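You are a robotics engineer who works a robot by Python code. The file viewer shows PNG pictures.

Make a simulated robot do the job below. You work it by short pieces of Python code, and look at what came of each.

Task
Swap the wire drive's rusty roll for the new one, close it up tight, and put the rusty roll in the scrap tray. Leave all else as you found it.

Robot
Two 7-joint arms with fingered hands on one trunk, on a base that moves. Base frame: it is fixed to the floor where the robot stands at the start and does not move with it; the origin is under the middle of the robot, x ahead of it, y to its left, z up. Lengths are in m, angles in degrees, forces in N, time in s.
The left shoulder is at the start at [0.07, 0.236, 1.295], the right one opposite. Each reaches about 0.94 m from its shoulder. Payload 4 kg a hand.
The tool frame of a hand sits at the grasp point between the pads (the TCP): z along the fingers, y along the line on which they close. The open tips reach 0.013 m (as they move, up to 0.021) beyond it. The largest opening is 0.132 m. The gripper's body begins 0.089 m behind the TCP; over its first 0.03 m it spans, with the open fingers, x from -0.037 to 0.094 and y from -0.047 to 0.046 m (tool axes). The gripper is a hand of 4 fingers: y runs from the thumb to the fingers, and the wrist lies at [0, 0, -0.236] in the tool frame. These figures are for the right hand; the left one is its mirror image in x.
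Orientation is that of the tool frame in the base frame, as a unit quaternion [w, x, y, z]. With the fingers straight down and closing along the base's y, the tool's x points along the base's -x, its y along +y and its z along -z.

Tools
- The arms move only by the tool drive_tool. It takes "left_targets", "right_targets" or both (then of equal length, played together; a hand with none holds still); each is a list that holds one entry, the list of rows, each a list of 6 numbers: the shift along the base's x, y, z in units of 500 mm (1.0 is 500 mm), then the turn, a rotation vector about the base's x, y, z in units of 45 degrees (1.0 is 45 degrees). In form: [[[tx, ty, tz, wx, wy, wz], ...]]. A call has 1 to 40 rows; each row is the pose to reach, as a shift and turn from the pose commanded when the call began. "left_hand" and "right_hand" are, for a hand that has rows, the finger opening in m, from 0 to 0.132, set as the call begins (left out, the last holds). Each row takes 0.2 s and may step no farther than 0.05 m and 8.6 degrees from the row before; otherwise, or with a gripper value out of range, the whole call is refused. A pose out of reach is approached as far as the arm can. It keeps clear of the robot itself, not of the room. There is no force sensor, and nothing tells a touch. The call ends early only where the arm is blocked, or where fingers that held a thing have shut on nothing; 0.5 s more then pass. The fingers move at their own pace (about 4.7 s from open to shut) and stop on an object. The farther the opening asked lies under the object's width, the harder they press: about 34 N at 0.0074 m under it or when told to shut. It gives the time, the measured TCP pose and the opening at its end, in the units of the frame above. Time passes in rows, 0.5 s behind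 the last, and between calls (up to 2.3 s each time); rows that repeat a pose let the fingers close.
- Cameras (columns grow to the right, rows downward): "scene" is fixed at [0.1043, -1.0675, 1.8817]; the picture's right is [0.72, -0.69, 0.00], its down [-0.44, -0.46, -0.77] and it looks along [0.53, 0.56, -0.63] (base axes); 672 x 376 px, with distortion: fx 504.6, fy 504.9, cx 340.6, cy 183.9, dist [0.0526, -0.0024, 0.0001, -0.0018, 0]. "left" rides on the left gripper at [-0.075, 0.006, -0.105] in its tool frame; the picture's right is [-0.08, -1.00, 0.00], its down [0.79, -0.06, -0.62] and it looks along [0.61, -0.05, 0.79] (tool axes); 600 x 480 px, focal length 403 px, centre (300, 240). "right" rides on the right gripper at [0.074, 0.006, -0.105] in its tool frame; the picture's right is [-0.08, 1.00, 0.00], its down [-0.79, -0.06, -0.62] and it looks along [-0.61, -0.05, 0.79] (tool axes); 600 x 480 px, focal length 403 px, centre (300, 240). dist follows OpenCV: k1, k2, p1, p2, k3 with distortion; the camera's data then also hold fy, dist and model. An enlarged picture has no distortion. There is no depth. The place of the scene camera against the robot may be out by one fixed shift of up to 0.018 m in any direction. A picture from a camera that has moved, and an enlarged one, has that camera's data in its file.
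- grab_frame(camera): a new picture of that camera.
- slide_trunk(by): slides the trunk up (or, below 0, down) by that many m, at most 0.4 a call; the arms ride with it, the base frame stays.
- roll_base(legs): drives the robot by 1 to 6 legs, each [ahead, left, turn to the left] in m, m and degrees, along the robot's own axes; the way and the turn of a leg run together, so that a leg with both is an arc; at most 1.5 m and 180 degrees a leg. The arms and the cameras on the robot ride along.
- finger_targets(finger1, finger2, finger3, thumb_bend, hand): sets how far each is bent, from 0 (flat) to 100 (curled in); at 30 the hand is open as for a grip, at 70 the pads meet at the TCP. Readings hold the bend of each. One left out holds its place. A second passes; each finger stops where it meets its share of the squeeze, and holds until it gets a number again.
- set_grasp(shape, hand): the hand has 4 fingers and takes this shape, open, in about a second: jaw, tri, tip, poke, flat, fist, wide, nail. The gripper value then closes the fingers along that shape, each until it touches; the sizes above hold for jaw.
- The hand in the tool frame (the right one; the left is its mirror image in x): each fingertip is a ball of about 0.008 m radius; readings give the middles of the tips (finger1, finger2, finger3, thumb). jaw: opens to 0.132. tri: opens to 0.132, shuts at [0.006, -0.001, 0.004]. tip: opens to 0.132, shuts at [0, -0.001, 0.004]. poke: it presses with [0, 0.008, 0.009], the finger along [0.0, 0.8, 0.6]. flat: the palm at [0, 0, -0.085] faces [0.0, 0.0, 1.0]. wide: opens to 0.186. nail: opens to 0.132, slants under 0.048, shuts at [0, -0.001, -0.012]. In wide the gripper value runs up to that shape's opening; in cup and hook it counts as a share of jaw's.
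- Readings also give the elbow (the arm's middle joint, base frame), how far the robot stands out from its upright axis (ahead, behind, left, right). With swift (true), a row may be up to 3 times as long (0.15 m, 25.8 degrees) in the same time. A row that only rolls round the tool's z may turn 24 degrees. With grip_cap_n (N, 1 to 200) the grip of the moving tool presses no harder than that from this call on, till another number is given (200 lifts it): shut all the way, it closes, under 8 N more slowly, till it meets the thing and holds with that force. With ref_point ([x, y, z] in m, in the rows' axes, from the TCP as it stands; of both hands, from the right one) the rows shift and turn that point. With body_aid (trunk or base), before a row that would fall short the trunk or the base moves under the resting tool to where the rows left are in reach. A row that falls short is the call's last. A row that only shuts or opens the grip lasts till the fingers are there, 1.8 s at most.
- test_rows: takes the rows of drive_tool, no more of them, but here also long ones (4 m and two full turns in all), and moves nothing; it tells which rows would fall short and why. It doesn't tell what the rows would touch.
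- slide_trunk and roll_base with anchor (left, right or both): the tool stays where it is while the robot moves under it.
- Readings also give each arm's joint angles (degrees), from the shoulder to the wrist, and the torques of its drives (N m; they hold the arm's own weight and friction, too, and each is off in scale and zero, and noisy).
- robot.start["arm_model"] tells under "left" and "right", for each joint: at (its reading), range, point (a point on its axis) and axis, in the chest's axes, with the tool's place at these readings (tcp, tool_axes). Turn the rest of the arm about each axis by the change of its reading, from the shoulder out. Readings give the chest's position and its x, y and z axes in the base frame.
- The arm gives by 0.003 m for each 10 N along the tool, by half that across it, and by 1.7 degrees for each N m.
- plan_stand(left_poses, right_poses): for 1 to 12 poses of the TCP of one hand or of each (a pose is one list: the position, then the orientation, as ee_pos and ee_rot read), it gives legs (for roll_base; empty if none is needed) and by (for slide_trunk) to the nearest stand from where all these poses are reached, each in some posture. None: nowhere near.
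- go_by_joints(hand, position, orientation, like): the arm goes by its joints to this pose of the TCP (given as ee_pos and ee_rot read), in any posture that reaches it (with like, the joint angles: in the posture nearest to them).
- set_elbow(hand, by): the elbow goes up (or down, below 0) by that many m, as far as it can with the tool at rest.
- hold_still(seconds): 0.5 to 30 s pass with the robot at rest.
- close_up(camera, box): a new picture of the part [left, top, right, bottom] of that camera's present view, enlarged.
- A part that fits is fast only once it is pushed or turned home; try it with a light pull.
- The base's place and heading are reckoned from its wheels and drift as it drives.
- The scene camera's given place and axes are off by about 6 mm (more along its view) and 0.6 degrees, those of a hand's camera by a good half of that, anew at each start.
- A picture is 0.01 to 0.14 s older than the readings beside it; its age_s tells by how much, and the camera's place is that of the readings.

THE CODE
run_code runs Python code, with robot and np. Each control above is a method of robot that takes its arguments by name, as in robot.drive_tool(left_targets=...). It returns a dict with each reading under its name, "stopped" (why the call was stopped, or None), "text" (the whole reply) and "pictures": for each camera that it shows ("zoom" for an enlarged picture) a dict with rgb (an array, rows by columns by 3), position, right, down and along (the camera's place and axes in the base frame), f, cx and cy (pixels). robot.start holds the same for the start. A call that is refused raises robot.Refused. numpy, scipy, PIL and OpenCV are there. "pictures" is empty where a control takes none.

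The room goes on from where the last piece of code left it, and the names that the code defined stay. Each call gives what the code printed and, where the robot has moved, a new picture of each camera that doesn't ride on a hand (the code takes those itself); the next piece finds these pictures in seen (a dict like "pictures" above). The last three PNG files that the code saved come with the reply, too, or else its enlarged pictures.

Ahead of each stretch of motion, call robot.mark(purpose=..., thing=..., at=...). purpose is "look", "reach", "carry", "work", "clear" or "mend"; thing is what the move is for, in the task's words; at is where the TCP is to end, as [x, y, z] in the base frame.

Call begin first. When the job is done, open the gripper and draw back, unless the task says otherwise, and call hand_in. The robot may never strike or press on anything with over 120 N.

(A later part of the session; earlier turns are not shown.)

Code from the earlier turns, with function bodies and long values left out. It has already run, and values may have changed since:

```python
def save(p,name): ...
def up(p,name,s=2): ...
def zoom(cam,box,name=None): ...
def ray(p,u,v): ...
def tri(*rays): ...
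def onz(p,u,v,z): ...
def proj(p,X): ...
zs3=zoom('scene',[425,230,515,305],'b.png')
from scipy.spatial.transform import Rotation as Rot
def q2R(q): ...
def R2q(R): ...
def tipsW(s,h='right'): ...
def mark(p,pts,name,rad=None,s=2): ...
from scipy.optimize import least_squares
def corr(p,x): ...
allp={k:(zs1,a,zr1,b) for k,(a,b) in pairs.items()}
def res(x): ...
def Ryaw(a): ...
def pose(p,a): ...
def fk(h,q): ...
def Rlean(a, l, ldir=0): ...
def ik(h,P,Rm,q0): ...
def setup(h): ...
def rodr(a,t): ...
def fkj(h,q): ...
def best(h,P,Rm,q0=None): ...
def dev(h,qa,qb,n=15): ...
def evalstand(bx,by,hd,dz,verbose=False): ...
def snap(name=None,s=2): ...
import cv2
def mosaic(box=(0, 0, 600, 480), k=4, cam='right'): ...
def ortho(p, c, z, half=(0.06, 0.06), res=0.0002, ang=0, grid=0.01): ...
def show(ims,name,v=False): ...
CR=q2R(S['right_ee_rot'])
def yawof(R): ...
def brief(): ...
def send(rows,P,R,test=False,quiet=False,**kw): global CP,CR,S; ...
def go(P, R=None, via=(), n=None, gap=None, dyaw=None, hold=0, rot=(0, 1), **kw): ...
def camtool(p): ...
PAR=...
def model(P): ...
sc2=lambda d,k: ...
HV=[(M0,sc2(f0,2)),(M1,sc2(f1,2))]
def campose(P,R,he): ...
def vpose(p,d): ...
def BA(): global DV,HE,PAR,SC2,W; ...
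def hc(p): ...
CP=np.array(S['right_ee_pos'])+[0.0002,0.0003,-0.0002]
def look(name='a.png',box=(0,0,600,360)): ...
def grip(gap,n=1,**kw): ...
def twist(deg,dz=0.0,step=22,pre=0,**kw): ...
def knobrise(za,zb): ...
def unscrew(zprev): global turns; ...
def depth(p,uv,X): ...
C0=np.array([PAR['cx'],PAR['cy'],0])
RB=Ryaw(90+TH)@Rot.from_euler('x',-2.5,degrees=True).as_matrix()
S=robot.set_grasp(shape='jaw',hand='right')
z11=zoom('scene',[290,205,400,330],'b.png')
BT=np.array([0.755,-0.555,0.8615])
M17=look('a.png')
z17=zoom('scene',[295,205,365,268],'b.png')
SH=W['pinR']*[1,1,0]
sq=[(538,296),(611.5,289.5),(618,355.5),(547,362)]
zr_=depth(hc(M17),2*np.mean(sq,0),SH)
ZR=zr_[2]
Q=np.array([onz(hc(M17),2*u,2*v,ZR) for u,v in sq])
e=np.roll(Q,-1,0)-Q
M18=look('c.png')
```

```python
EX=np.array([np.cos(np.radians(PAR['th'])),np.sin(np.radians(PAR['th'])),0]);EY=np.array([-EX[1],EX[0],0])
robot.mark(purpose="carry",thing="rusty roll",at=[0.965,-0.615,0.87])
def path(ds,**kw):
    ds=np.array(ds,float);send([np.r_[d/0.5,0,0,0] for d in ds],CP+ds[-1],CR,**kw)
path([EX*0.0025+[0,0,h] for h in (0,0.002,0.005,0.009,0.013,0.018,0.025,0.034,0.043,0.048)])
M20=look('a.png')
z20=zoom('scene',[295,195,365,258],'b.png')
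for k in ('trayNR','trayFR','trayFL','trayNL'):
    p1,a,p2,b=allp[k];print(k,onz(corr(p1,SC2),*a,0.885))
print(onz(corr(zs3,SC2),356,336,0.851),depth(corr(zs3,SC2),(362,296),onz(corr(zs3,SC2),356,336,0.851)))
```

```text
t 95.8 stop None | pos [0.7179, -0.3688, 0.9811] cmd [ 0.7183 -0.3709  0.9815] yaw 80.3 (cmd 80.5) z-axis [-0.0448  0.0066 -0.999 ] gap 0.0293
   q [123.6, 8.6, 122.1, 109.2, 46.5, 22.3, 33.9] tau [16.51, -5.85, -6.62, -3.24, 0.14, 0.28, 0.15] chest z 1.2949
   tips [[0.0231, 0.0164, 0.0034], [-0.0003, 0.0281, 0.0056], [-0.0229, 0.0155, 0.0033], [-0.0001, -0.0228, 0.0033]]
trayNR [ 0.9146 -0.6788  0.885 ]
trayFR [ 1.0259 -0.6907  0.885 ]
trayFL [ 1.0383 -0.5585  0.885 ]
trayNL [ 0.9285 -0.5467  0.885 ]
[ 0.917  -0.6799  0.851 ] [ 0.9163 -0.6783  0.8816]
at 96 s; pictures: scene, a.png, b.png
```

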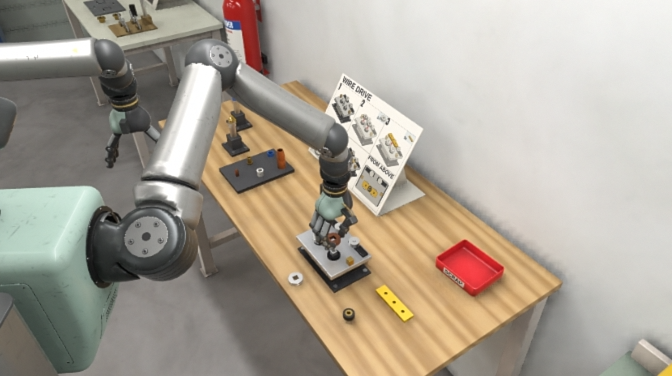

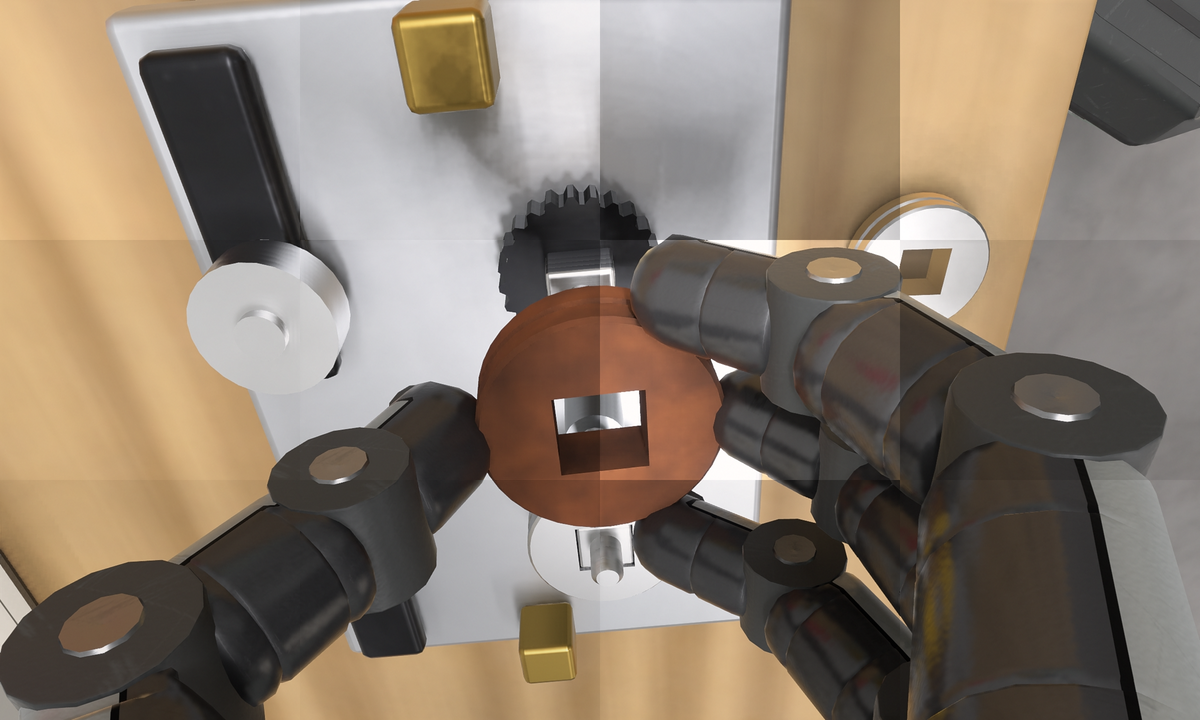

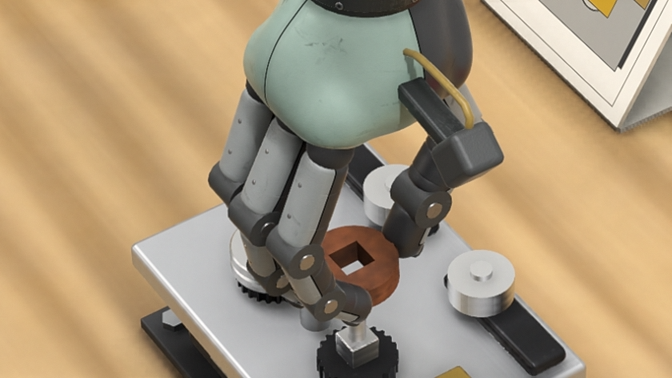

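```python
def tcam(p): return {**p,**campose(np.zeros(3),np.eye(3),HE)}
def onx(p,u,v,x):
    o,d=ray(tcam(p),2*u,2*v);return o+d*(x-o[0])/d[0]
print('DIP f2',onx(M18,908,427,0.0095),'PIP f1',onx(M18,1160,410,0.034),'thumb',onx(M18,275,470,0.011),onx(M18,45,640,0.012))
RT=Rlean(174,27,-8)
TP=np.array([0.966,-0.614,0.880])
go(TP,RT,via=[[0.80,-0.47,0.985],[0.95,-0.612,0.94]],test=True)
Rb=np.array(S['chest axes']).T;print(best('right',Rb.T@(TP-np.array(S['chest position'])),Rb.T@RT,S['right_joint angles']))
```

```text
DIP f2 [ 0.0095  0.0456 -0.0137] PIP f1 [ 0.034  0.052 -0.048] thumb [ 0.011  -0.04   -0.0171] [ 0.012  -0.055  -0.0469]
every row is in reach
right fingertips at the last pose, as now bent (base frame): [[0.987, -0.632, 0.887], [0.966, -0.641, 0.875], [0.946, -0.626, 0.867], [0.97, -0.59, 0.877]]
(np.float64(27.00881544507832), array([ 79.9998,  43.314 , 112.6079,  52.0088,  51.9339, -13.1758,
       -39.4338]))
at 96 s; pictures: scene
```

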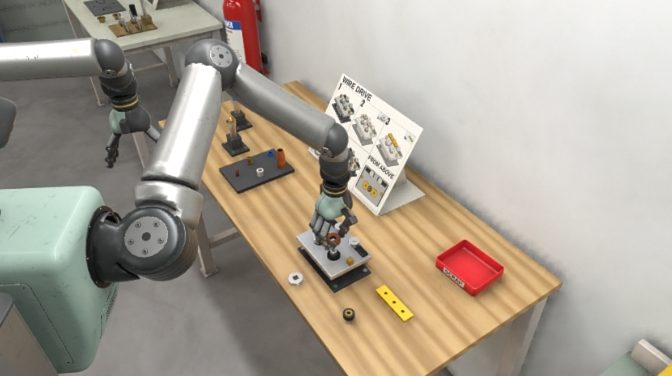

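```python
RT=Rlean(174,23,-10)
TP=np.array([0.975,-0.613,0.878])
print(best('right',Rb.T@(TP-np.array(S['chest position'])),Rb.T@RT,S['right_joint angles']))
go(TP+[-0.004,0,0.05],RT,via=[[0.80,-0.47,0.985]],n=22)
M21=look('a.png',box=(0,0,600,480))
z21=zoom('scene',[415,215,525,305]);mark(corr(z21,SC2),tipsW(S),'b.png',0.008)
go(TP,test=True)
```

```text
(np.float64(14.647141433370322), array([ 78.9015,  48.6834, 114.7683,  39.6471,  54.1331,  -4.3192,
       -35.5004]))
t 100.8 stop None | pos [0.9724, -0.6127, 0.9284] cmd [ 0.971 -0.613  0.928] yaw 173.5 (cmd 173.7) z-axis [ 0.3869 -0.0681 -0.9196] gap 0.03
   q [94.2, 46.1, 112.3, 52.7, 53.8, 1.5, -47.6] tau [13.26, -2.32, -6.49, -2.46, -0.91, -0.29, 0.12] chest z 1.2925
   tips [[0.0224, 0.0168, 0.0027], [-0.0003, 0.0281, 0.0056], [-0.0232, 0.0156, 0.0024], [-0.0001, -0.0228, 0.0033]]
every row is in reach
right fingertips at the last pose, as now bent (base frame): [[0.996, -0.631, 0.885], [0.975, -0.64, 0.873], [0.954, -0.625, 0.868], [0.979, -0.589, 0.875]]
at 101 s; pictures: scene, a.png, b.png
```

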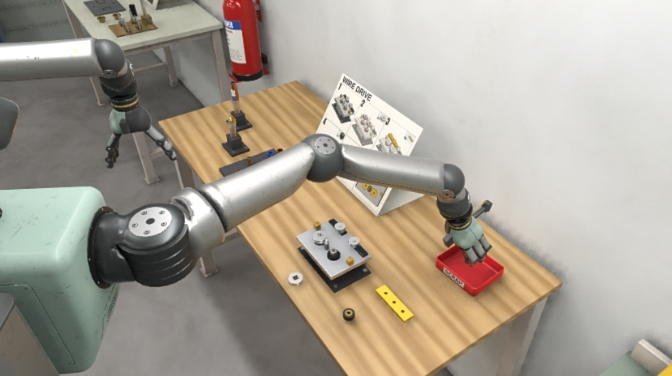

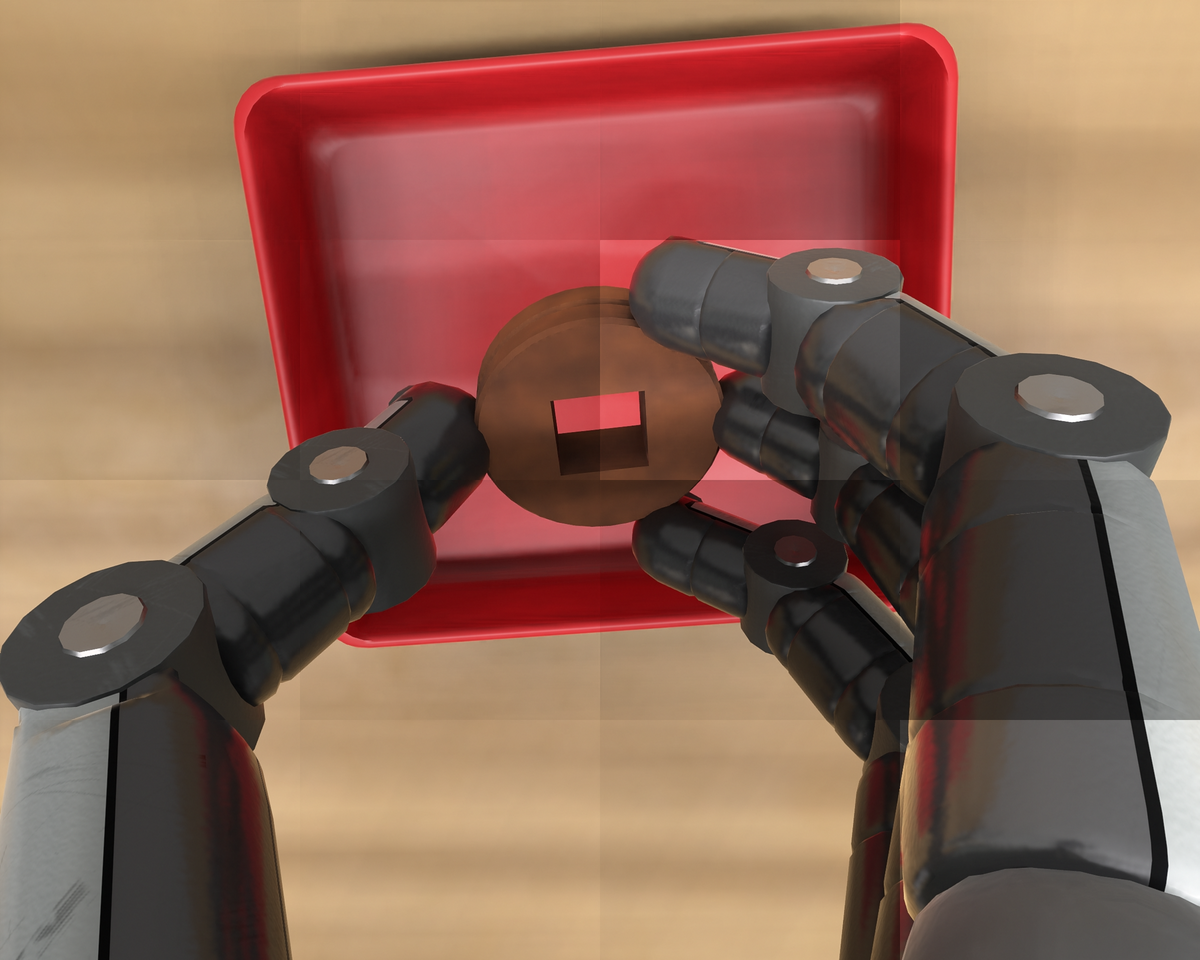

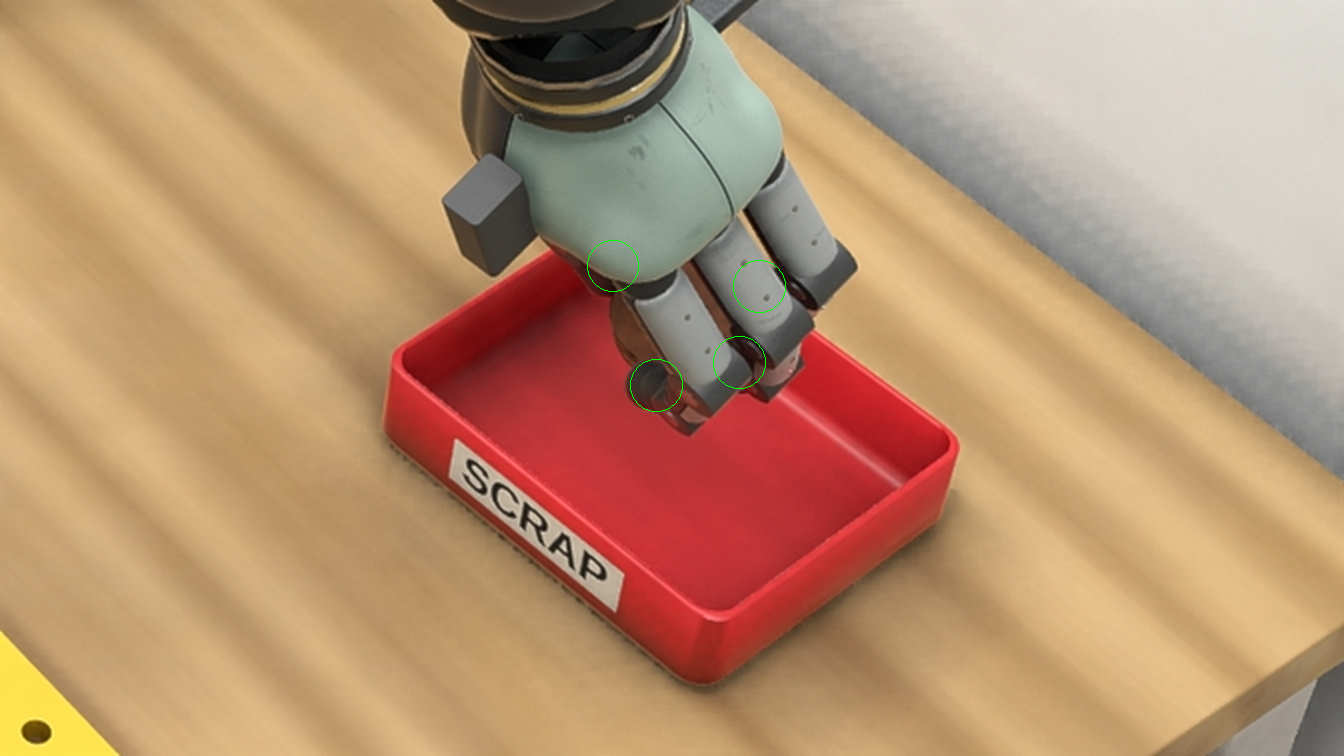

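```python
cs=np.array([onz(hc(M21),2*u,2*v,0.882) for u,v in [(232,80),(958,18),(320,650)]]);print(cs,(cs[1]+cs[2])/2)
go([0.975,-0.613,0.876],n=6)
robot.mark(purpose="clear",thing="rusty roll",at=[0.965,-0.61,0.95])
grip(0.050)
M22=look('a.png',box=(0,0,600,480))
zp_=depth(hc(M17),(2*378,2*25),W['brR']+EX*0.008-EY*0.008);print('plate',zp_)
for z_ in (0.912,):
    print([(onz(hc(M17),2*u,2*v,z_)-C0)@EX for u,v in [(797,10),(757,630)]])
print('base plate corner',(onz(corr(z11,SC2),303,266,0.85)-C0)@EX)
```

```text
[[ 1.0462 -0.5566  0.882 ]
 [ 1.0316 -0.6959  0.882 ]
 [ 0.9257 -0.5411  0.882 ]] [ 0.9787 -0.6185  0.882 ]
t 102.7 stop None | pos [0.9753, -0.6109, 0.8752] cmd [ 0.975 -0.613  0.876] yaw 173.5 (cmd 173.7) z-axis [ 0.3869 -0.0681 -0.9196] gap 0.0288
   q [85.3, 48.9, 120.8, 45.2, 49.7, 1.4, -44.7] tau [12.19, 1.7, -6.07, -2.42, -0.65, -0.27, 0.05] chest z 1.2925
   tips [[0.0224, 0.0168, 0.0027], [-0.0003, 0.0281, 0.0056], [-0.0231, 0.0142, 0.0029], [0.0003, -0.0245, 0.0042]]
t 104.4 stop None | pos [0.9764, -0.611, 0.8764] cmd [ 0.975 -0.613  0.876] yaw 173.5 (cmd 173.7) z-axis [ 0.3869 -0.0681 -0.9196] gap 0.0501
   q [85.4, 48.8, 120.7, 45.2, 49.7, 1.6, -44.6] tau [10.98, 2.25, -5.83, -1.87, -0.54, 0.25, 0.21] chest z 1.2933
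   tips [[0.0236, 0.0315, 0.0053], [0.0002, 0.0335, 0.005], [-0.023, 0.0333, 0.005], [0.0001, -0.0342, 0.0028]]
plate [ 0.7346 -0.4279  0.9234]
[np.float64(-0.04494849742785258), np.float64(-0.04463675943810717)]
base plate corner -0.039000122826031595
at 104 s; pictures: scene, a.png
```

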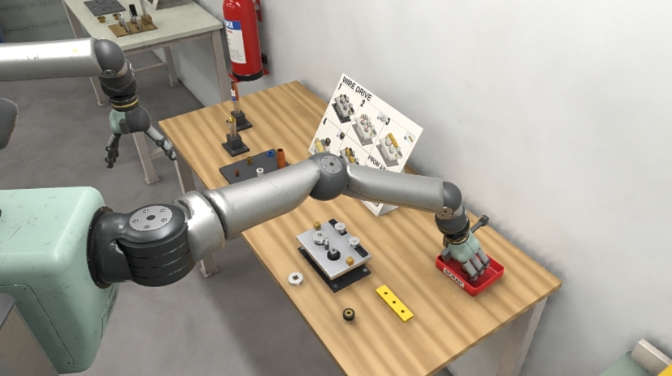

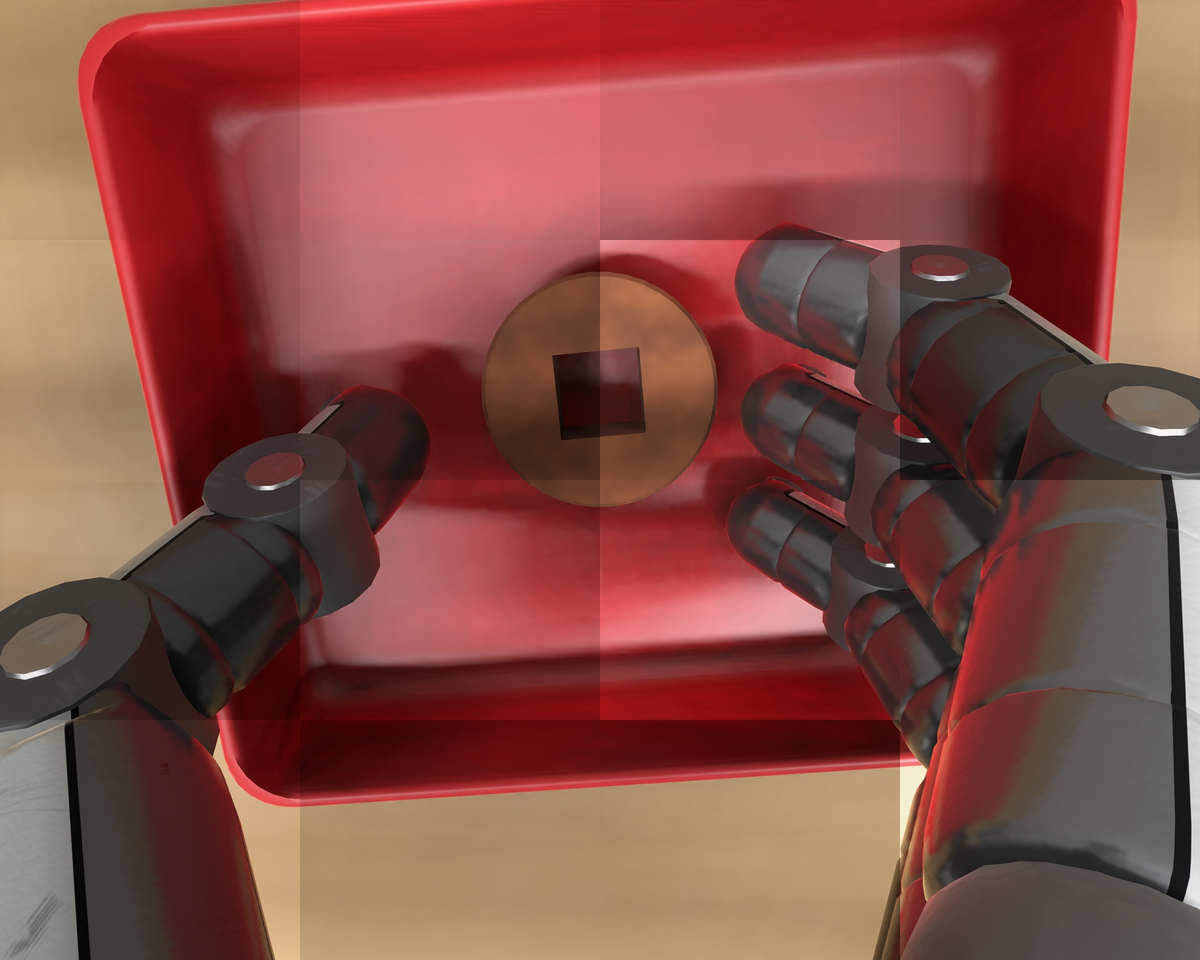

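```python
def gof(P,Rf,via,n,**kw):
    from scipy.ndimage import gaussian_filter1d
    P=np.array(P,float);pts=np.array([CP]+[np.array(v,float) for v in via]+[P])
    L=np.r_[0,np.cumsum(np.linalg.norm(np.diff(pts,axis=0),axis=1))];u=np.linspace(0,1,401)
    C=np.stack([np.interp(u*L[-1],L,pts[:,i]) for i in range(3)],1);E=np.vstack([2*C[0]-C[:0:-1],C,2*C[-1]-C[-2::-1]]);C=gaussian_filter1d(E,0.018/L[-1]*400,axis=0)[400:801]
    t=np.arange(1,n+1)/n;rows=[]
    for a in 0.4*t+0.6*(3*t*t-2*t**3):
        p=np.array([np.interp(a,u,C[:,i]) for i in range(3)]);rv=Rot.from_matrix(Rf(a)@CR.T).as_rotvec()
        if rows and rv@rows[-1][3:]<-1: rv=rv*(1-2*np.pi/np.linalg.norm(rv))
        rows.append(np.r_[(p-CP)/0.5,rv/np.radians(45)])
    send(rows,P,Rf(1.0),**kw)
def Rf(a):
    b=np.clip((a-0.07)/0.88,0,1);return Rlean(174-187.1*b,23*max(0,1-1.6*b),-10)@Rot.from_euler('x',-1.5*b,degrees=True).as_matrix()
NR=W['new']*[1,1,0];ty=Rf(1)[:,1]*[1,1,0]
PN=NR-ty*0.001
args=(PN+[0,0,0.91],Rf,[[0.962,-0.61,0.935],[0.72,-0.51,0.965],[0.612,-0.40,0.955]],36)
gof(*args,test=True)
robot.mark(purpose="reach",thing="new roll",at=[float(PN[0]),float(PN[1]),0.864])
gof(*args,right_hand=0.054)
M23=look('a.png')
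z23=zoom('scene',[255,230,345,305]);mark(corr(z23,SC2),tipsW(S),'b.png',0.008)
```

```text
every row is in reach
right fingertips at the last pose, as now bent (base frame): [[0.608, -0.285, 0.906], [0.63, -0.288, 0.906], [0.653, -0.294, 0.906], [0.615, -0.354, 0.906]]
t 112.7 stop None | pos [0.6226, -0.3206, 0.9106] cmd [ 0.6221 -0.3224  0.91  ] yaw -13.2 (cmd -13.1) z-axis [ 0.0052  0.0276 -0.9996] gap 0.054
   q [121.7, 2.8, 137.2, 125.6, 35.3, 1.9, 127.6] tau [15.68, -3.2, -4.7, -1.2, 0.13, 0.18, 0.07] chest z 1.2941
   tips [[0.0236, 0.0346, 0.005], [0.0006, 0.035, 0.005], [-0.0229, 0.0354, 0.0051], [-0.0003, -0.0366, 0.003]]
at 113 s; pictures: scene, a.png, b.png
```

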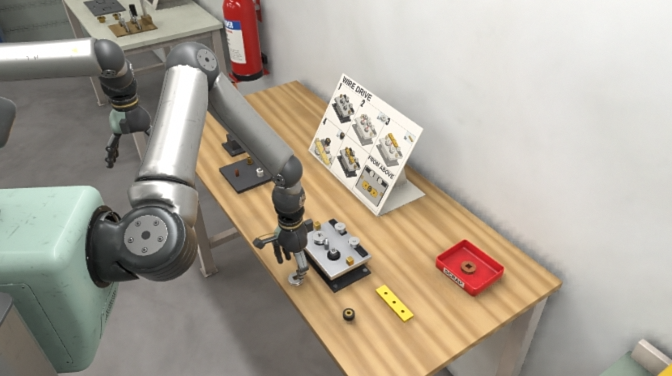

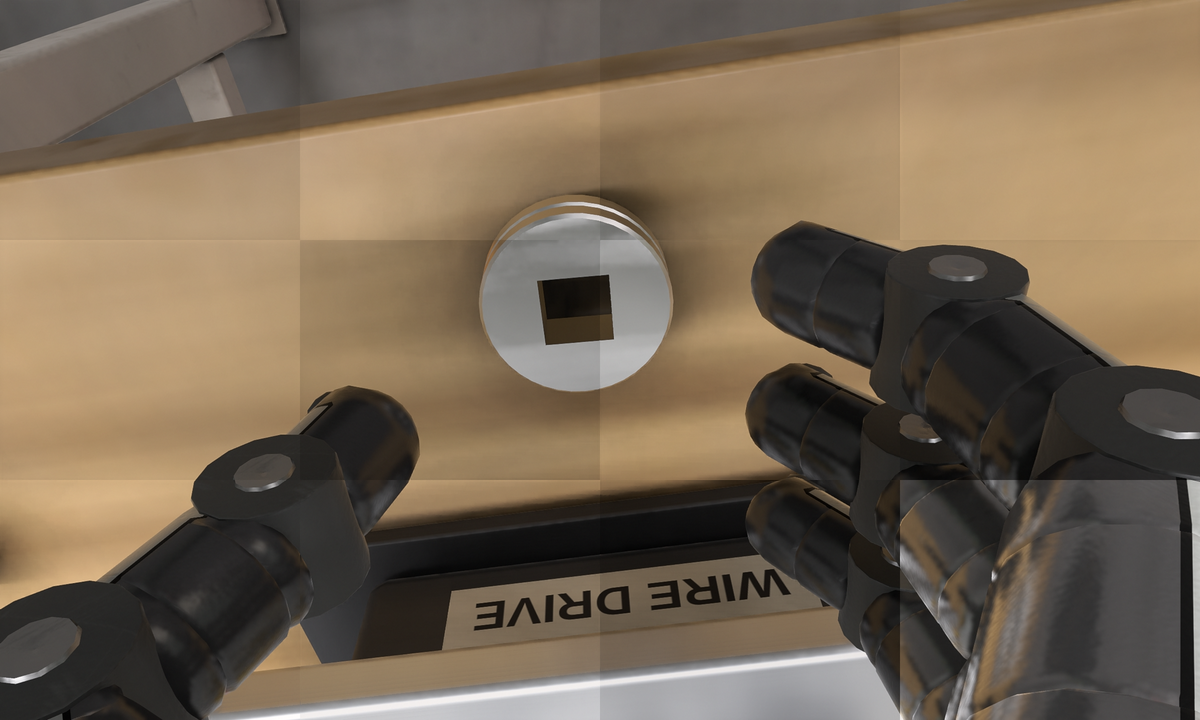

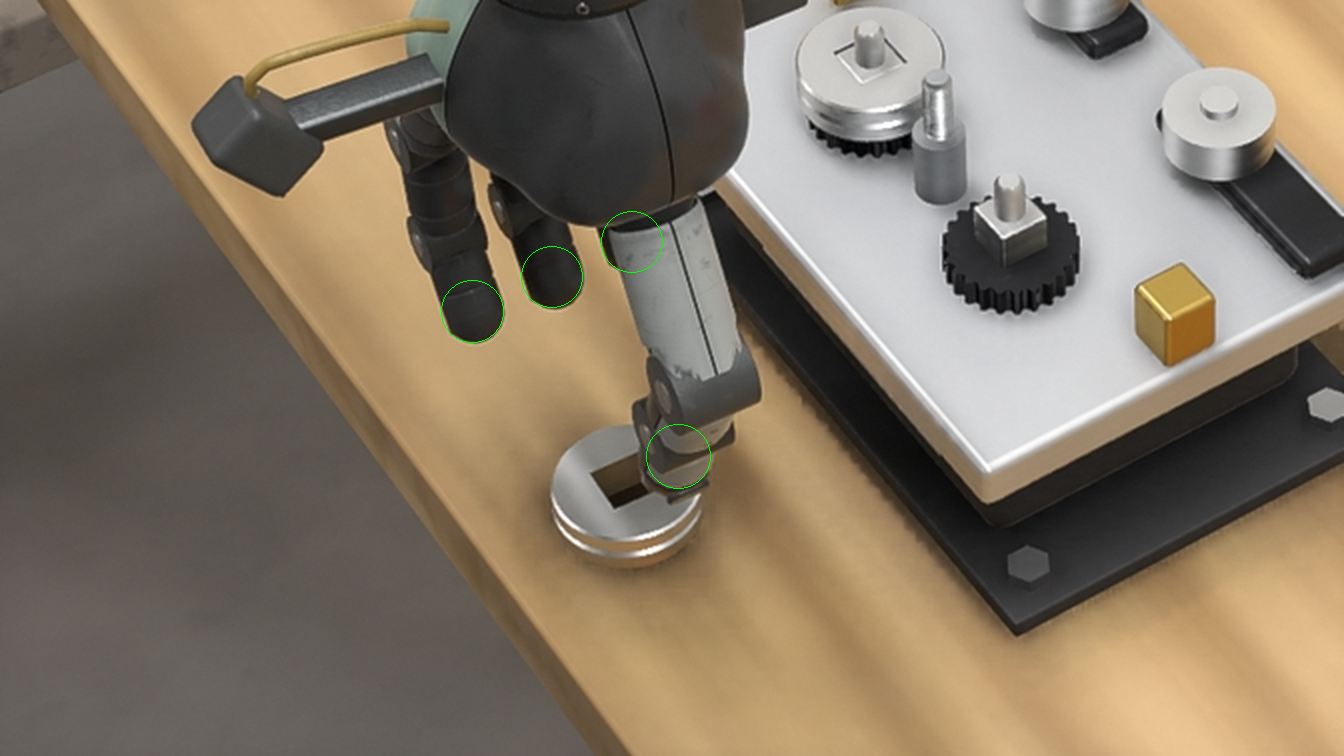

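```python
sq=[(537,280),(609,274.5),(614,339),(546,345)]
Q=np.array([onz(hc(M23),2*u,2*v,0.862) for u,v in sq]);e=np.roll(Q,-1,0)-Q;print(Q.mean(0),np.linalg.norm(e,axis=1),np.degrees(np.arctan2(e[:,1],e[:,0]))%90)
print('dia',np.linalg.norm(onz(hc(M23),2*479,2*305,0.862)-onz(hc(M23),2*674,2*300,0.862)),np.linalg.norm(onz(hc(M17),2*477,2*320,0.932)-onz(hc(M17),2*679,2*315,0.932)))
off=np.array(S['right_ee_pos'])-CP
tgt=Q.mean(0)-ty*0.0012-off*[0.8,0.8,0.5]+[0,0,0.0022];print(tgt)
go(tgt,n=6)
M24=look('c.png')
grip(0.013,grip_cap_n=18,n=2)
M25=look('a.png')
```

```text
[ 0.6228 -0.3209  0.862 ] [0.0145 0.0144 0.0145 0.0147] [76.5493 77.198  77.406  77.3317]
dia 0.03992891561648347 0.03949937612216511
[ 0.6221 -0.3235  0.8639]
t 114.3 stop None | pos [0.6221, -0.3226, 0.8647] cmd [ 0.6221 -0.3235  0.8639] yaw -13.1 (cmd -13.1) z-axis [ 0.0069  0.0254 -0.9997] gap 0.054
   q [108.6, -1.5, 133.5, 121.2, 45.1, -4.8, 132.5] tau [15.7, -1.39, -5.37, -0.73, 0.14, 0.08, 0.08] chest z 1.2932
   tips [[0.0236, 0.0346, 0.005], [0.0006, 0.035, 0.005], [-0.0229, 0.0354, 0.0051], [-0.0003, -0.0366, 0.003]]
t 116.0 stop None | pos [0.6223, -0.3227, 0.8646] cmd [ 0.6221 -0.3235  0.8639] yaw -13.2 (cmd -13.1) z-axis [ 0.0072  0.0274 -0.9996] gap 0.029
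   q [108.6, -1.3, 133.5, 121.2, 45.1, -4.9, 132.4] tau [16.36, -1.41, -5.02, -0.08, 0.18, 0.08, 0.1] chest z 1.2932
   tips [[0.0228, 0.0163, 0.0037], [0.0002, 0.0278, 0.0051], [-0.0228, 0.016, 0.0029], [-0.0001, -0.0243, 0.003]]
at 116 s; pictures: scene, c.png, a.png
```

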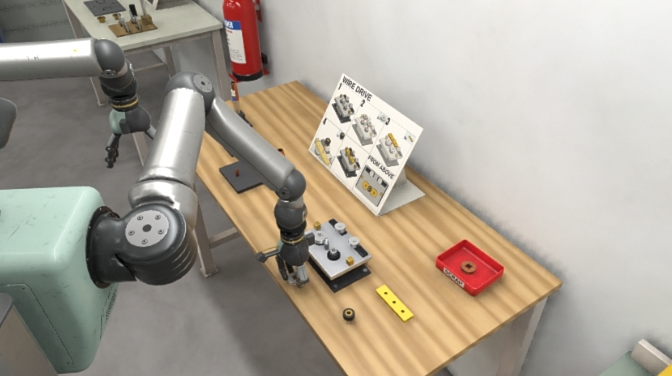

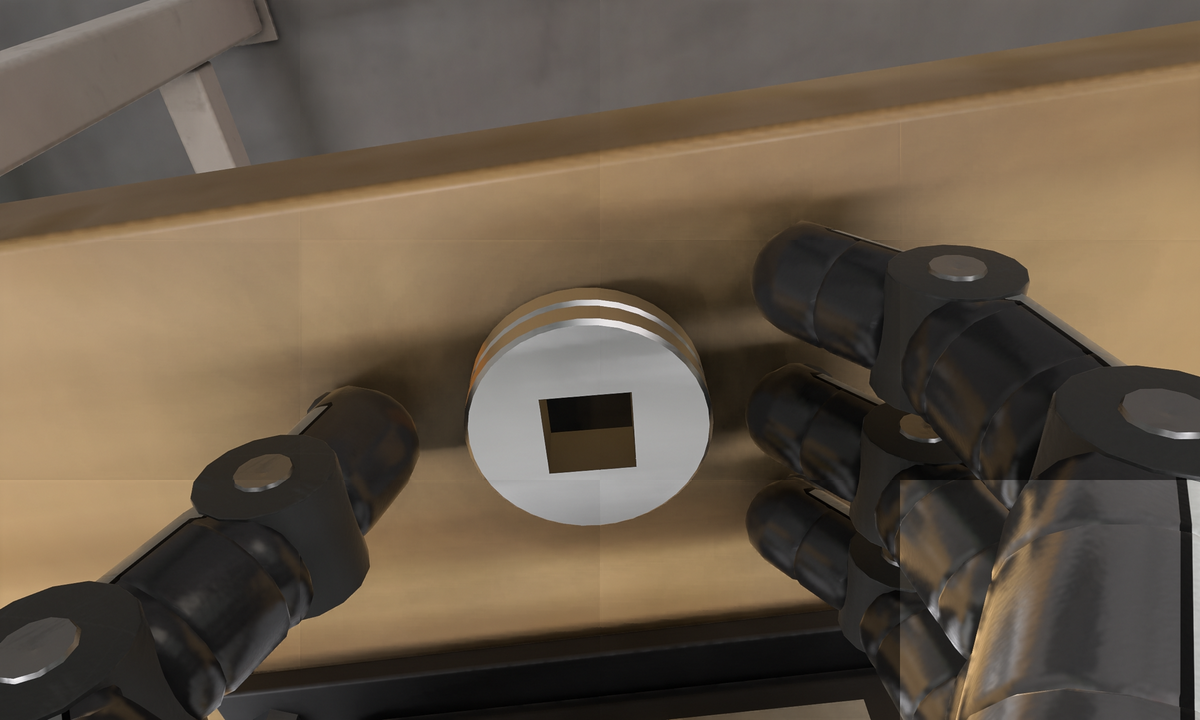

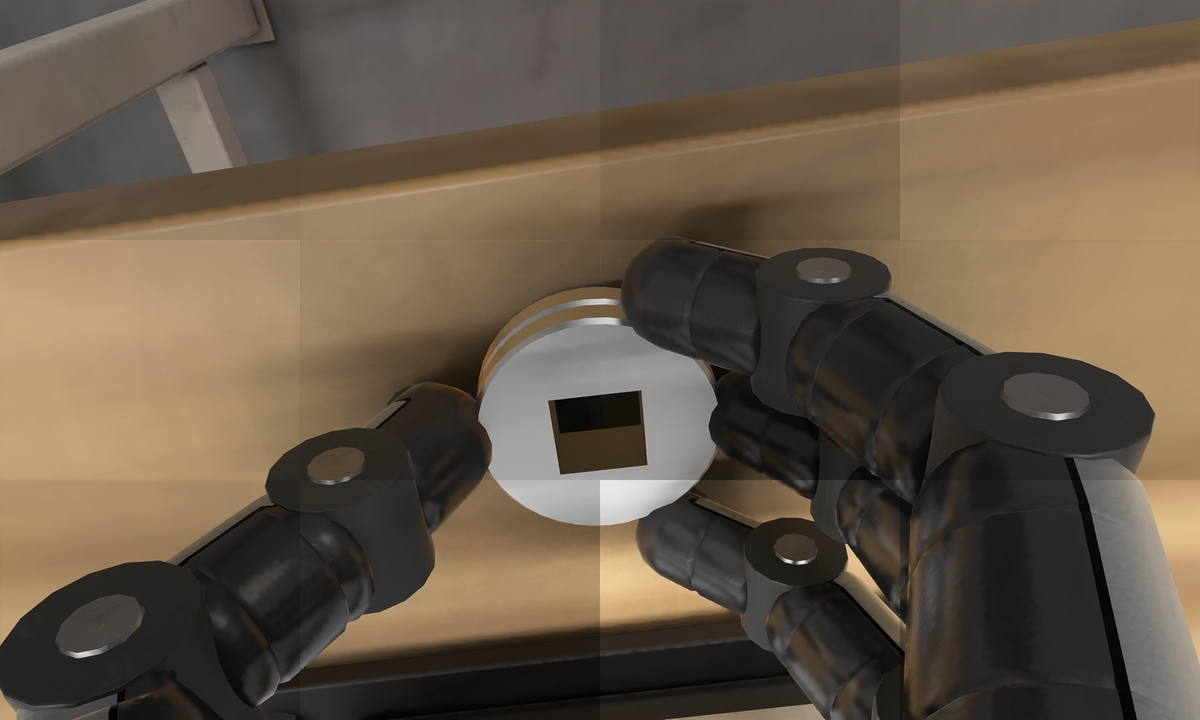

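```python
from scipy.ndimage import map_coordinates,gaussian_filter
def refine_quad(p,c,wd=7):
    # sub-pixel corners from the four edges; c in half-size picture pixels
    g=gaussian_filter(np.log(p['rgb'].astype(float).mean(2)+40),1.0);c=2*np.array(c,float)-0.5;Ls=[]
    for i in range(4):
        a,b=c[i],c[(i+1)%4];d=(b-a)/np.linalg.norm(b-a);nn=np.array([-d[1],d[0]]);pts=[]
        for t in np.linspace(0.15,0.85,30):
            ss=np.arange(-wd,wd+0.01,0.25);xy=a+(b-a)*t+ss[:,None]*nn;v=np.abs(np.gradient(np.exp(map_coordinates(g,[xy[:,1],xy[:,0]],order=1))));v=gaussian_filter(v,3);pts.append(xy[v.argmax()])
        vx,vy,x0,y0=cv2.fitLine(np.array(pts,np.float32),cv2.DIST_HUBER,0,0.01,0.01).ravel();Ls.append(np.cross([x0,y0,1],[x0+100*vx,y0+100*vy,1]))
    out=[np.cross(Ls[i-1],Ls[i]) for i in range(4)];return np.array([o[:2]/o[2]+0.5 for o in out])
def sq_in_hand(p,c,Rn,side=0.0144):
    # square taken as level when the tool has orientation Rn; gives its centre from the TCP (base axes) and its angle
    uv=refine_quad(p,c);cam={**p,**campose(np.zeros(3),Rn,HE)}
    def f(z):
        Q=np.array([onz(cam,u,v,z) for u,v in uv]);e=np.roll(Q,-1,0)-Q;return Q,np.linalg.norm(e,axis=1),np.degrees(np.arctan2(e[:,1],e[:,0]))%90
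    z=least_squares(lambda z:f(z[0])[1]*1000-side*1000,[-0.002]).x[0];Q,l,a=f(z);return Q.mean(0),l,a
print('M18',sq_in_hand(M18,[(531,400),(625,393),(629,467),(541,474)],RB))
print('M17',sq_in_hand(M17,[(538,296),(611.5,289.5),(618,355.5),(547,362)],RB))
print('M20',sq_in_hand(M20,[(551,399),(645,390),(650,465),(561,474)],RB))
print('M24',sq_in_hand(M24,[(539,400),(632,393),(637,466),(549,473)],CR))
o=sq_in_hand(M25,[(548,401),(641,391),(648,464),(560,474)],CR);print('M25',o)
dy=90+(90+PAR['th']-o[2].mean());print(dy)
cen=Rot.from_euler('z',dy,degrees=True).apply(o[0])
H=SH-cen*[1,1,0]-[0.0006,0.0004,0]+[0,0,0.972];print(H)
robot.mark(purpose="carry",thing="new roll",at=[float(H[0]),float(H[1]),0.934])
go(H,dyaw=dy,via=[CP+[-0.002,0,0.10],[0.66,-0.35,0.997],H+[0,0,0.022]],rot=(0.28,0.92),n=30)
M26=look('a.png')
z26=zoom('scene',[295,195,365,258],'b.png')
```

```text
M18 (array([ 0.    ,  0.0016, -0.0053]), array([0.0141, 0.0152, 0.0139, 0.0143]), array([80.77  , 79.8781, 77.0562, 80.6732]))
M17 (array([-0.0002,  0.0025, -0.0452]), array([0.0139, 0.0144, 0.0139, 0.0153]), array([80.581 , 80.4475, 83.9762, 80.5803]))
M20 (array([-0.004 , -0.0009, -0.0004]), array([0.0138, 0.0145, 0.0147, 0.0145]), array([82.1965, 80.8157, 82.2974, 77.3644]))
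M24 (array([-0.0006,  0.0018, -0.0015]), array([0.0144, 0.0144, 0.0144, 0.0144]), array([77.2908, 77.2813, 77.3204, 77.2291]))
M25 (array([-0.0004,  0.0034, -0.0011]), array([0.0144, 0.0144, 0.0144, 0.0144]), array([79.2291, 78.582 , 79.4194, 78.4355]))
91.57897667123122
[ 0.719  -0.3702  0.972 ]
t 122.3 stop None | pos [0.7195, -0.3683, 0.972] cmd [ 0.719  -0.3702  0.972 ] yaw 78.1 (cmd 78.5) z-axis [-0.0245  0.0111 -0.9996] gap 0.0284
   q [110.1, 3.0, 110.8, 107.5, 64.7, 13.6, 42.4] tau [16.93, -3.25, -7.9, -2.42, 0.0, 0.1, 0.22] chest z 1.2942
   tips [[0.0228, 0.0163, 0.0037], [0.0002, 0.0278, 0.0051], [-0.0228, 0.016, 0.0029], [-0.0001, -0.0243, 0.003]]
at 122 s; pictures: scene, a.png, b.png
```

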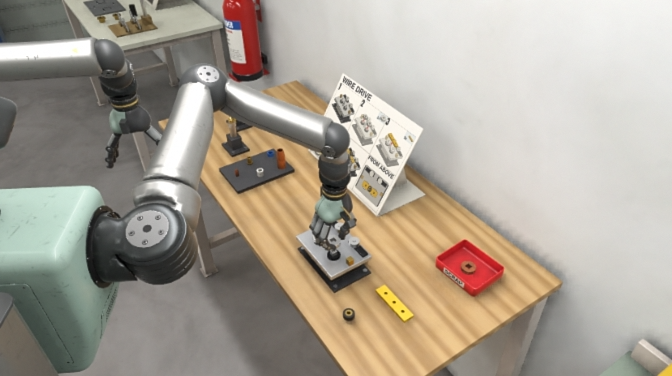

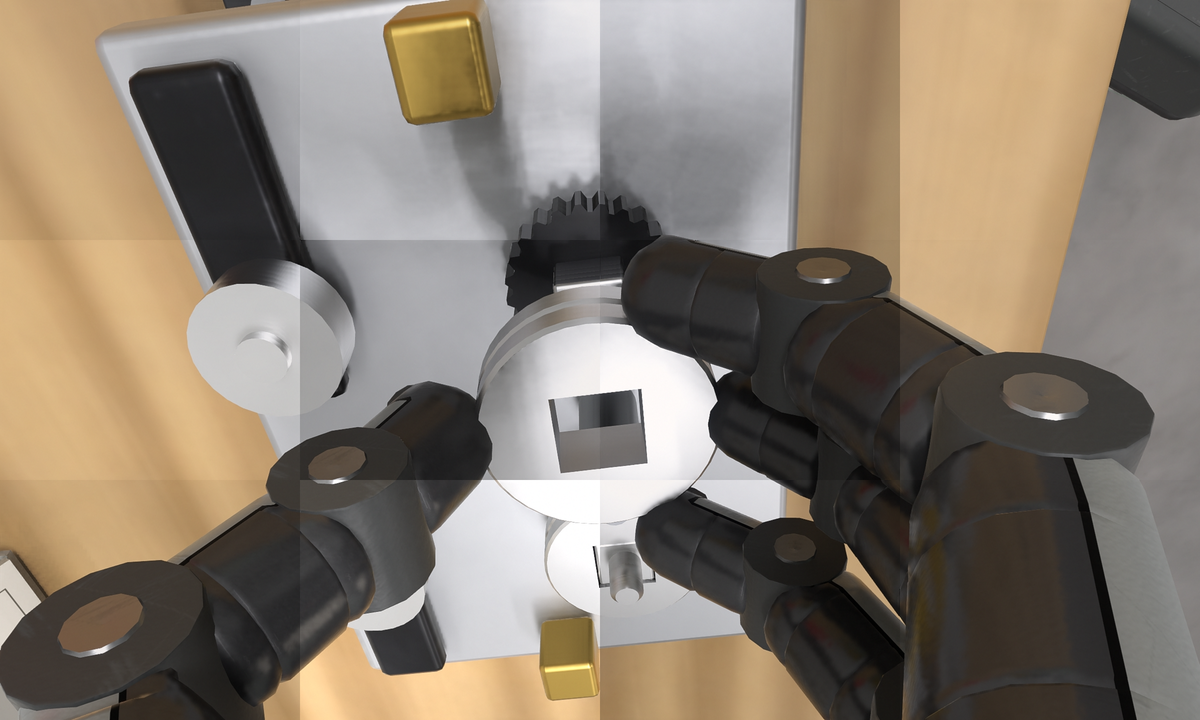

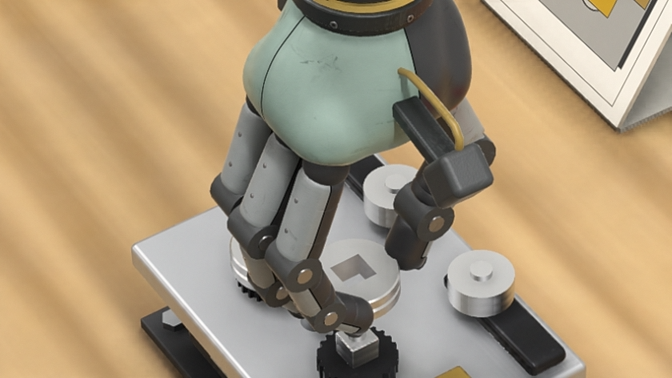

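```python
def edg(im):
    g=np.log(im.astype(np.float32)+30);g=cv2.GaussianBlur(g,(0,0),1.3)
    m=np.sqrt((cv2.Sobel(g,-1,1,0)**2+cv2.Sobel(g,-1,0,1)**2).sum(2));return np.sqrt(m+0.02).astype(np.float32)
def register(ref,p,feats,hs=0.004,verbose=True):
    # feats: (u,v,z) in the half-size reference picture
    d=np.zeros(6)
    for it in range(2):
        cam={**p,**campose(*vpose(p,d),HE)};X=[];U=[];Sc=[]
        for u,v,z in feats:
            P=onz(ref,2*u,2*v,z);a=edg(ortho(ref,P,z,(hs+1e-7,hs+1e-7),0.0001,grid=0));b=edg(ortho(cam,P,z,(hs+0.003+1e-7,hs+0.003+1e-7),0.0001,grid=0))
            m=cv2.matchTemplate(b,a,cv2.TM_CCOEFF_NORMED);_,mx,_,loc=cv2.minMaxLoc(m);Sc.append(round(mx,2))
            if mx>0.55: X.append(P);U.append(proj(cam,P+np.array([30-loc[1],30-loc[0],0])*1e-4))
        X=np.array(X);U=np.array(U)
        f=lambda d:np.r_[(proj({**p,**campose(*vpose(p,d),HE)},X)-U).ravel()/1.5,d[:3]/0.0015,d[3:]/0.003]
        o=least_squares(f,d,loss='soft_l1',x_scale=1e-3);d=o.x
    if verbose: print('scores',Sc,'res',np.round(np.linalg.norm(o.fun[:-6].reshape(-1,2),axis=1)*1.5,1),'d',d*1000)
    return {**p,**campose(*vpose(p,d),HE)},vpose(p,d)
F17=[(85,33,0.912),(118,70,0.917),(218,64,0.917),(402,127,0.930),(480,120,0.930),(382,38,0.930),(250,342,0.934),(175,310,0.9315),(195,392,0.9315),(415,675,0.917),(520,632,0.915),(522,705,0.930),(572,556,0.932),(605,607,0.9428),(585,206,0.919)]
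c26,(P26,R26)=register(hc(M17),M26,F17)
o=sq_in_hand(M26,[(548,399),(641,389),(648,462),(560,473)],R26);print(o)
hole=P26+o[0];print('hole',hole,'pose',P26,'from shaft (EX,EY)',(hole-SH)@EX,(hole-SH)@EY,'angle',o[2].mean()-90-PAR['th'])
show([ortho(c26,SH,0.932,(0.03,0.03),0.0001,ang=PAR['th'],grid=0.005),ortho(c26,SH,hole[2],(0.03,0.03),0.0001,ang=PAR['th'],grid=0.005)],'a.png')
show([ortho(corr(z17,SC2),SH,0.932,(0.03,0.03),0.0001,ang=PAR['th'],grid=0.005),ortho(corr(z26,SC2),SH,hole[2],(0.03,0.03),0.0001,ang=PAR['th'],grid=0.005)],'b.png')
```

```text
scores [0.98, 0.99, 0.98, 0.98, 0.72, 0.85, 0.97, 0.97, 0.99, 0.99, 0.95, 0.97, 0.94, 0.94, 0.29] res [1.  1.  0.3 0.  1.8 1.5 0.2 1.3 1.4 0.2 0.1 0.1 0.2 0.3] d [-0.1731 -1.0301  0.5655  0.3584  3.3631 -1.3137]
(array([-0.0035, -0.0004, -0.0015]), array([0.0144, 0.0143, 0.0144, 0.0144]), array([80.5958, 79.8731, 80.9264, 79.795 ]))
hole [ 0.7159 -0.3698  0.9711] pose [ 0.7193 -0.3693  0.9726] from shaft (EX,EY) -0.00040231015768511075 0.0004706129602922337 angle -0.19786281273153072
at 122 s; pictures: a.png, b.png
```

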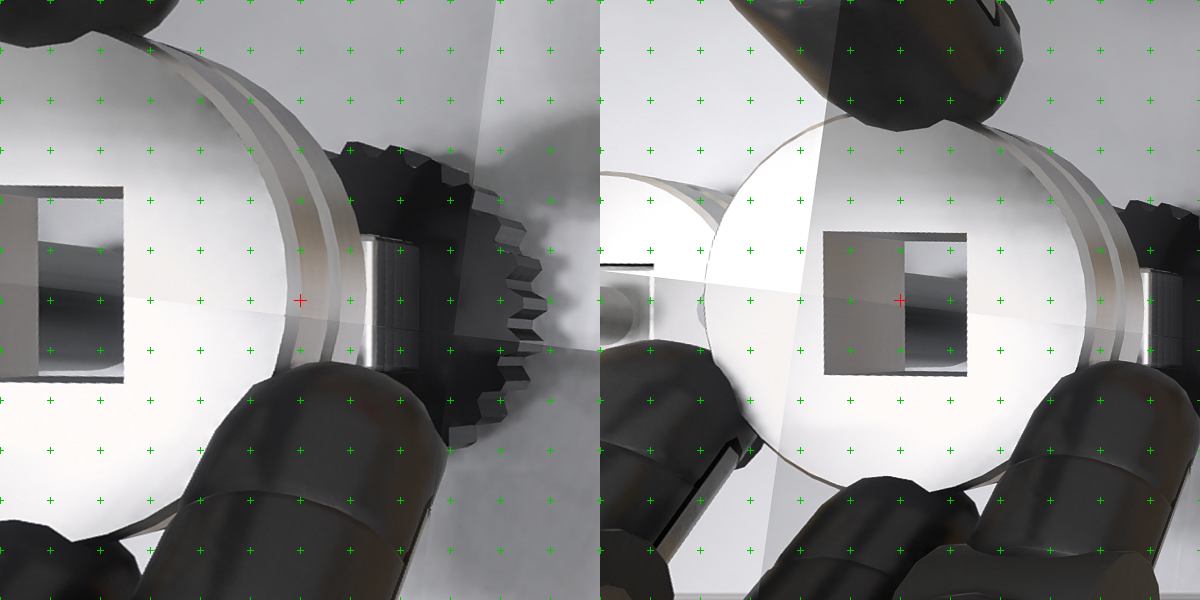

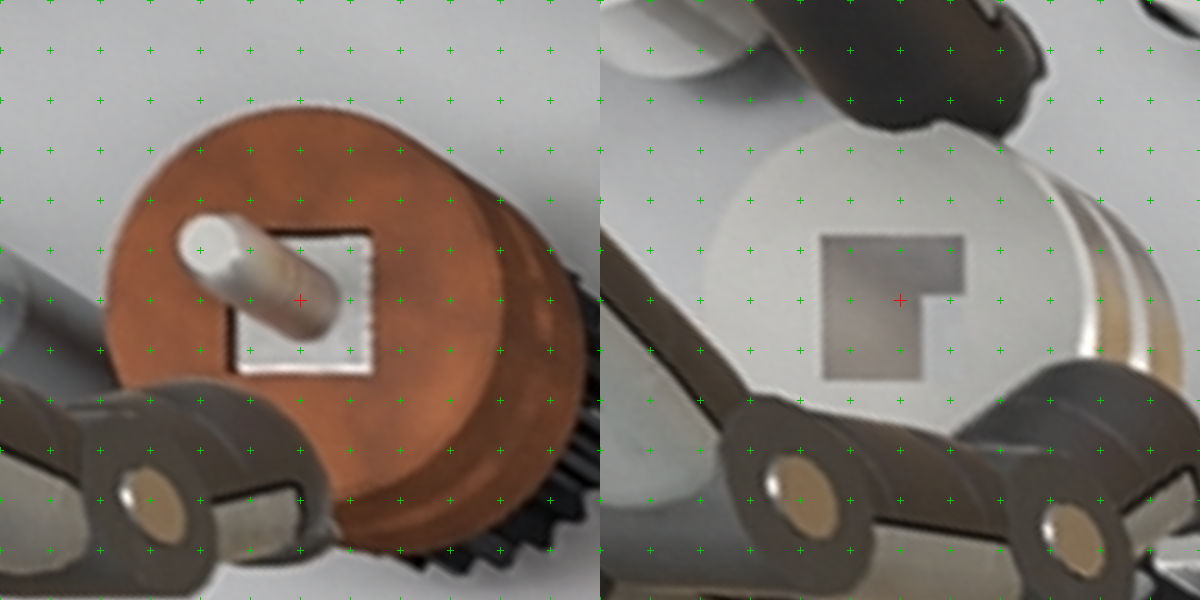

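```python
go(CP+EX*0.0002-EY*0.0007+[0,0,-0.0255],dyaw=0.2,n=5)
M27=look('c.png');z27=zoom('scene',[295,195,365,258])
F18=[(855,8,0.912),(5,125,0.917),(135,115,0.917),(358,202,0.930),(455,192,0.930),(324,88,0.930),(175,455,0.934),(80,415,0.9315),(100,508,0.9315),(602,672,0.952),(575,684,0.932),(522,660,0.932)]
c27,(P27,R27)=register(hc(M17),M27,F17)
o=sq_in_hand(M26,[(548,399),(641,389),(648,462),(560,473)],R27)
hole=P27+o[0];print('hole',hole,'pose',P27,'from shaft (EX,EY)',(hole-SH)@EX,(hole-SH)@EY,'angle',o[2].mean()-90-PAR['th'])
show([ortho(c27,SH,PAR['zp'],(0.015,0.015),0.00005,ang=PAR['th'],grid=0.005),ortho(c27,SH,hole[2],(0.015,0.015),0.00005,ang=PAR['th'],grid=0.005)],'a.png')
show([ortho(corr(z17,SC2),SH,0.932,(0.03,0.03),0.0001,ang=PAR['th'],grid=0.005),ortho(corr(z27,SC2),SH,hole[2],(0.03,0.03),0.0001,ang=PAR['th'],grid=0.005)],'b.png')
```

```text
t 123.5 stop None | pos [0.7198, -0.3702, 0.9466] cmd [ 0.7191 -0.371   0.9465] yaw 78.7 (cmd 78.7) z-axis [-0.0289  0.01   -0.9995] gap 0.0284
   q [107.9, 4.2, 113.6, 106.4, 62.6, 11.2, 42.1] tau [17.27, -3.08, -7.97, -1.37, -0.06, 0.02, 0.07] chest z 1.2945
   tips [[0.0228, 0.0163, 0.0037], [0.0002, 0.0278, 0.0051], [-0.0228, 0.016, 0.0029], [-0.0001, -0.0243, 0.003]]
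scores [0.25, 0.94, 0.89, 0.96, 0.73, 0.93, 0.82, 0.94, 0.92, 0.0, 0.95, 0.0, 0.96, 0.86, 0.3] res [1.3 1.5 0.2 1.3 0.4 1.2 1.1 0.7 1.7 0.3 0.3] d [-0.6801  0.5793 -0.083   2.8428  1.9749 -2.7592]
hole [ 0.7156 -0.3701  0.9451] pose [ 0.7191 -0.3696  0.9465] from shaft (EX,EY) -0.0005572521242857107 0.00010054093065007687 angle 0.2308930274626544
at 124 s; pictures: scene, c.png, a.png, b.png
```

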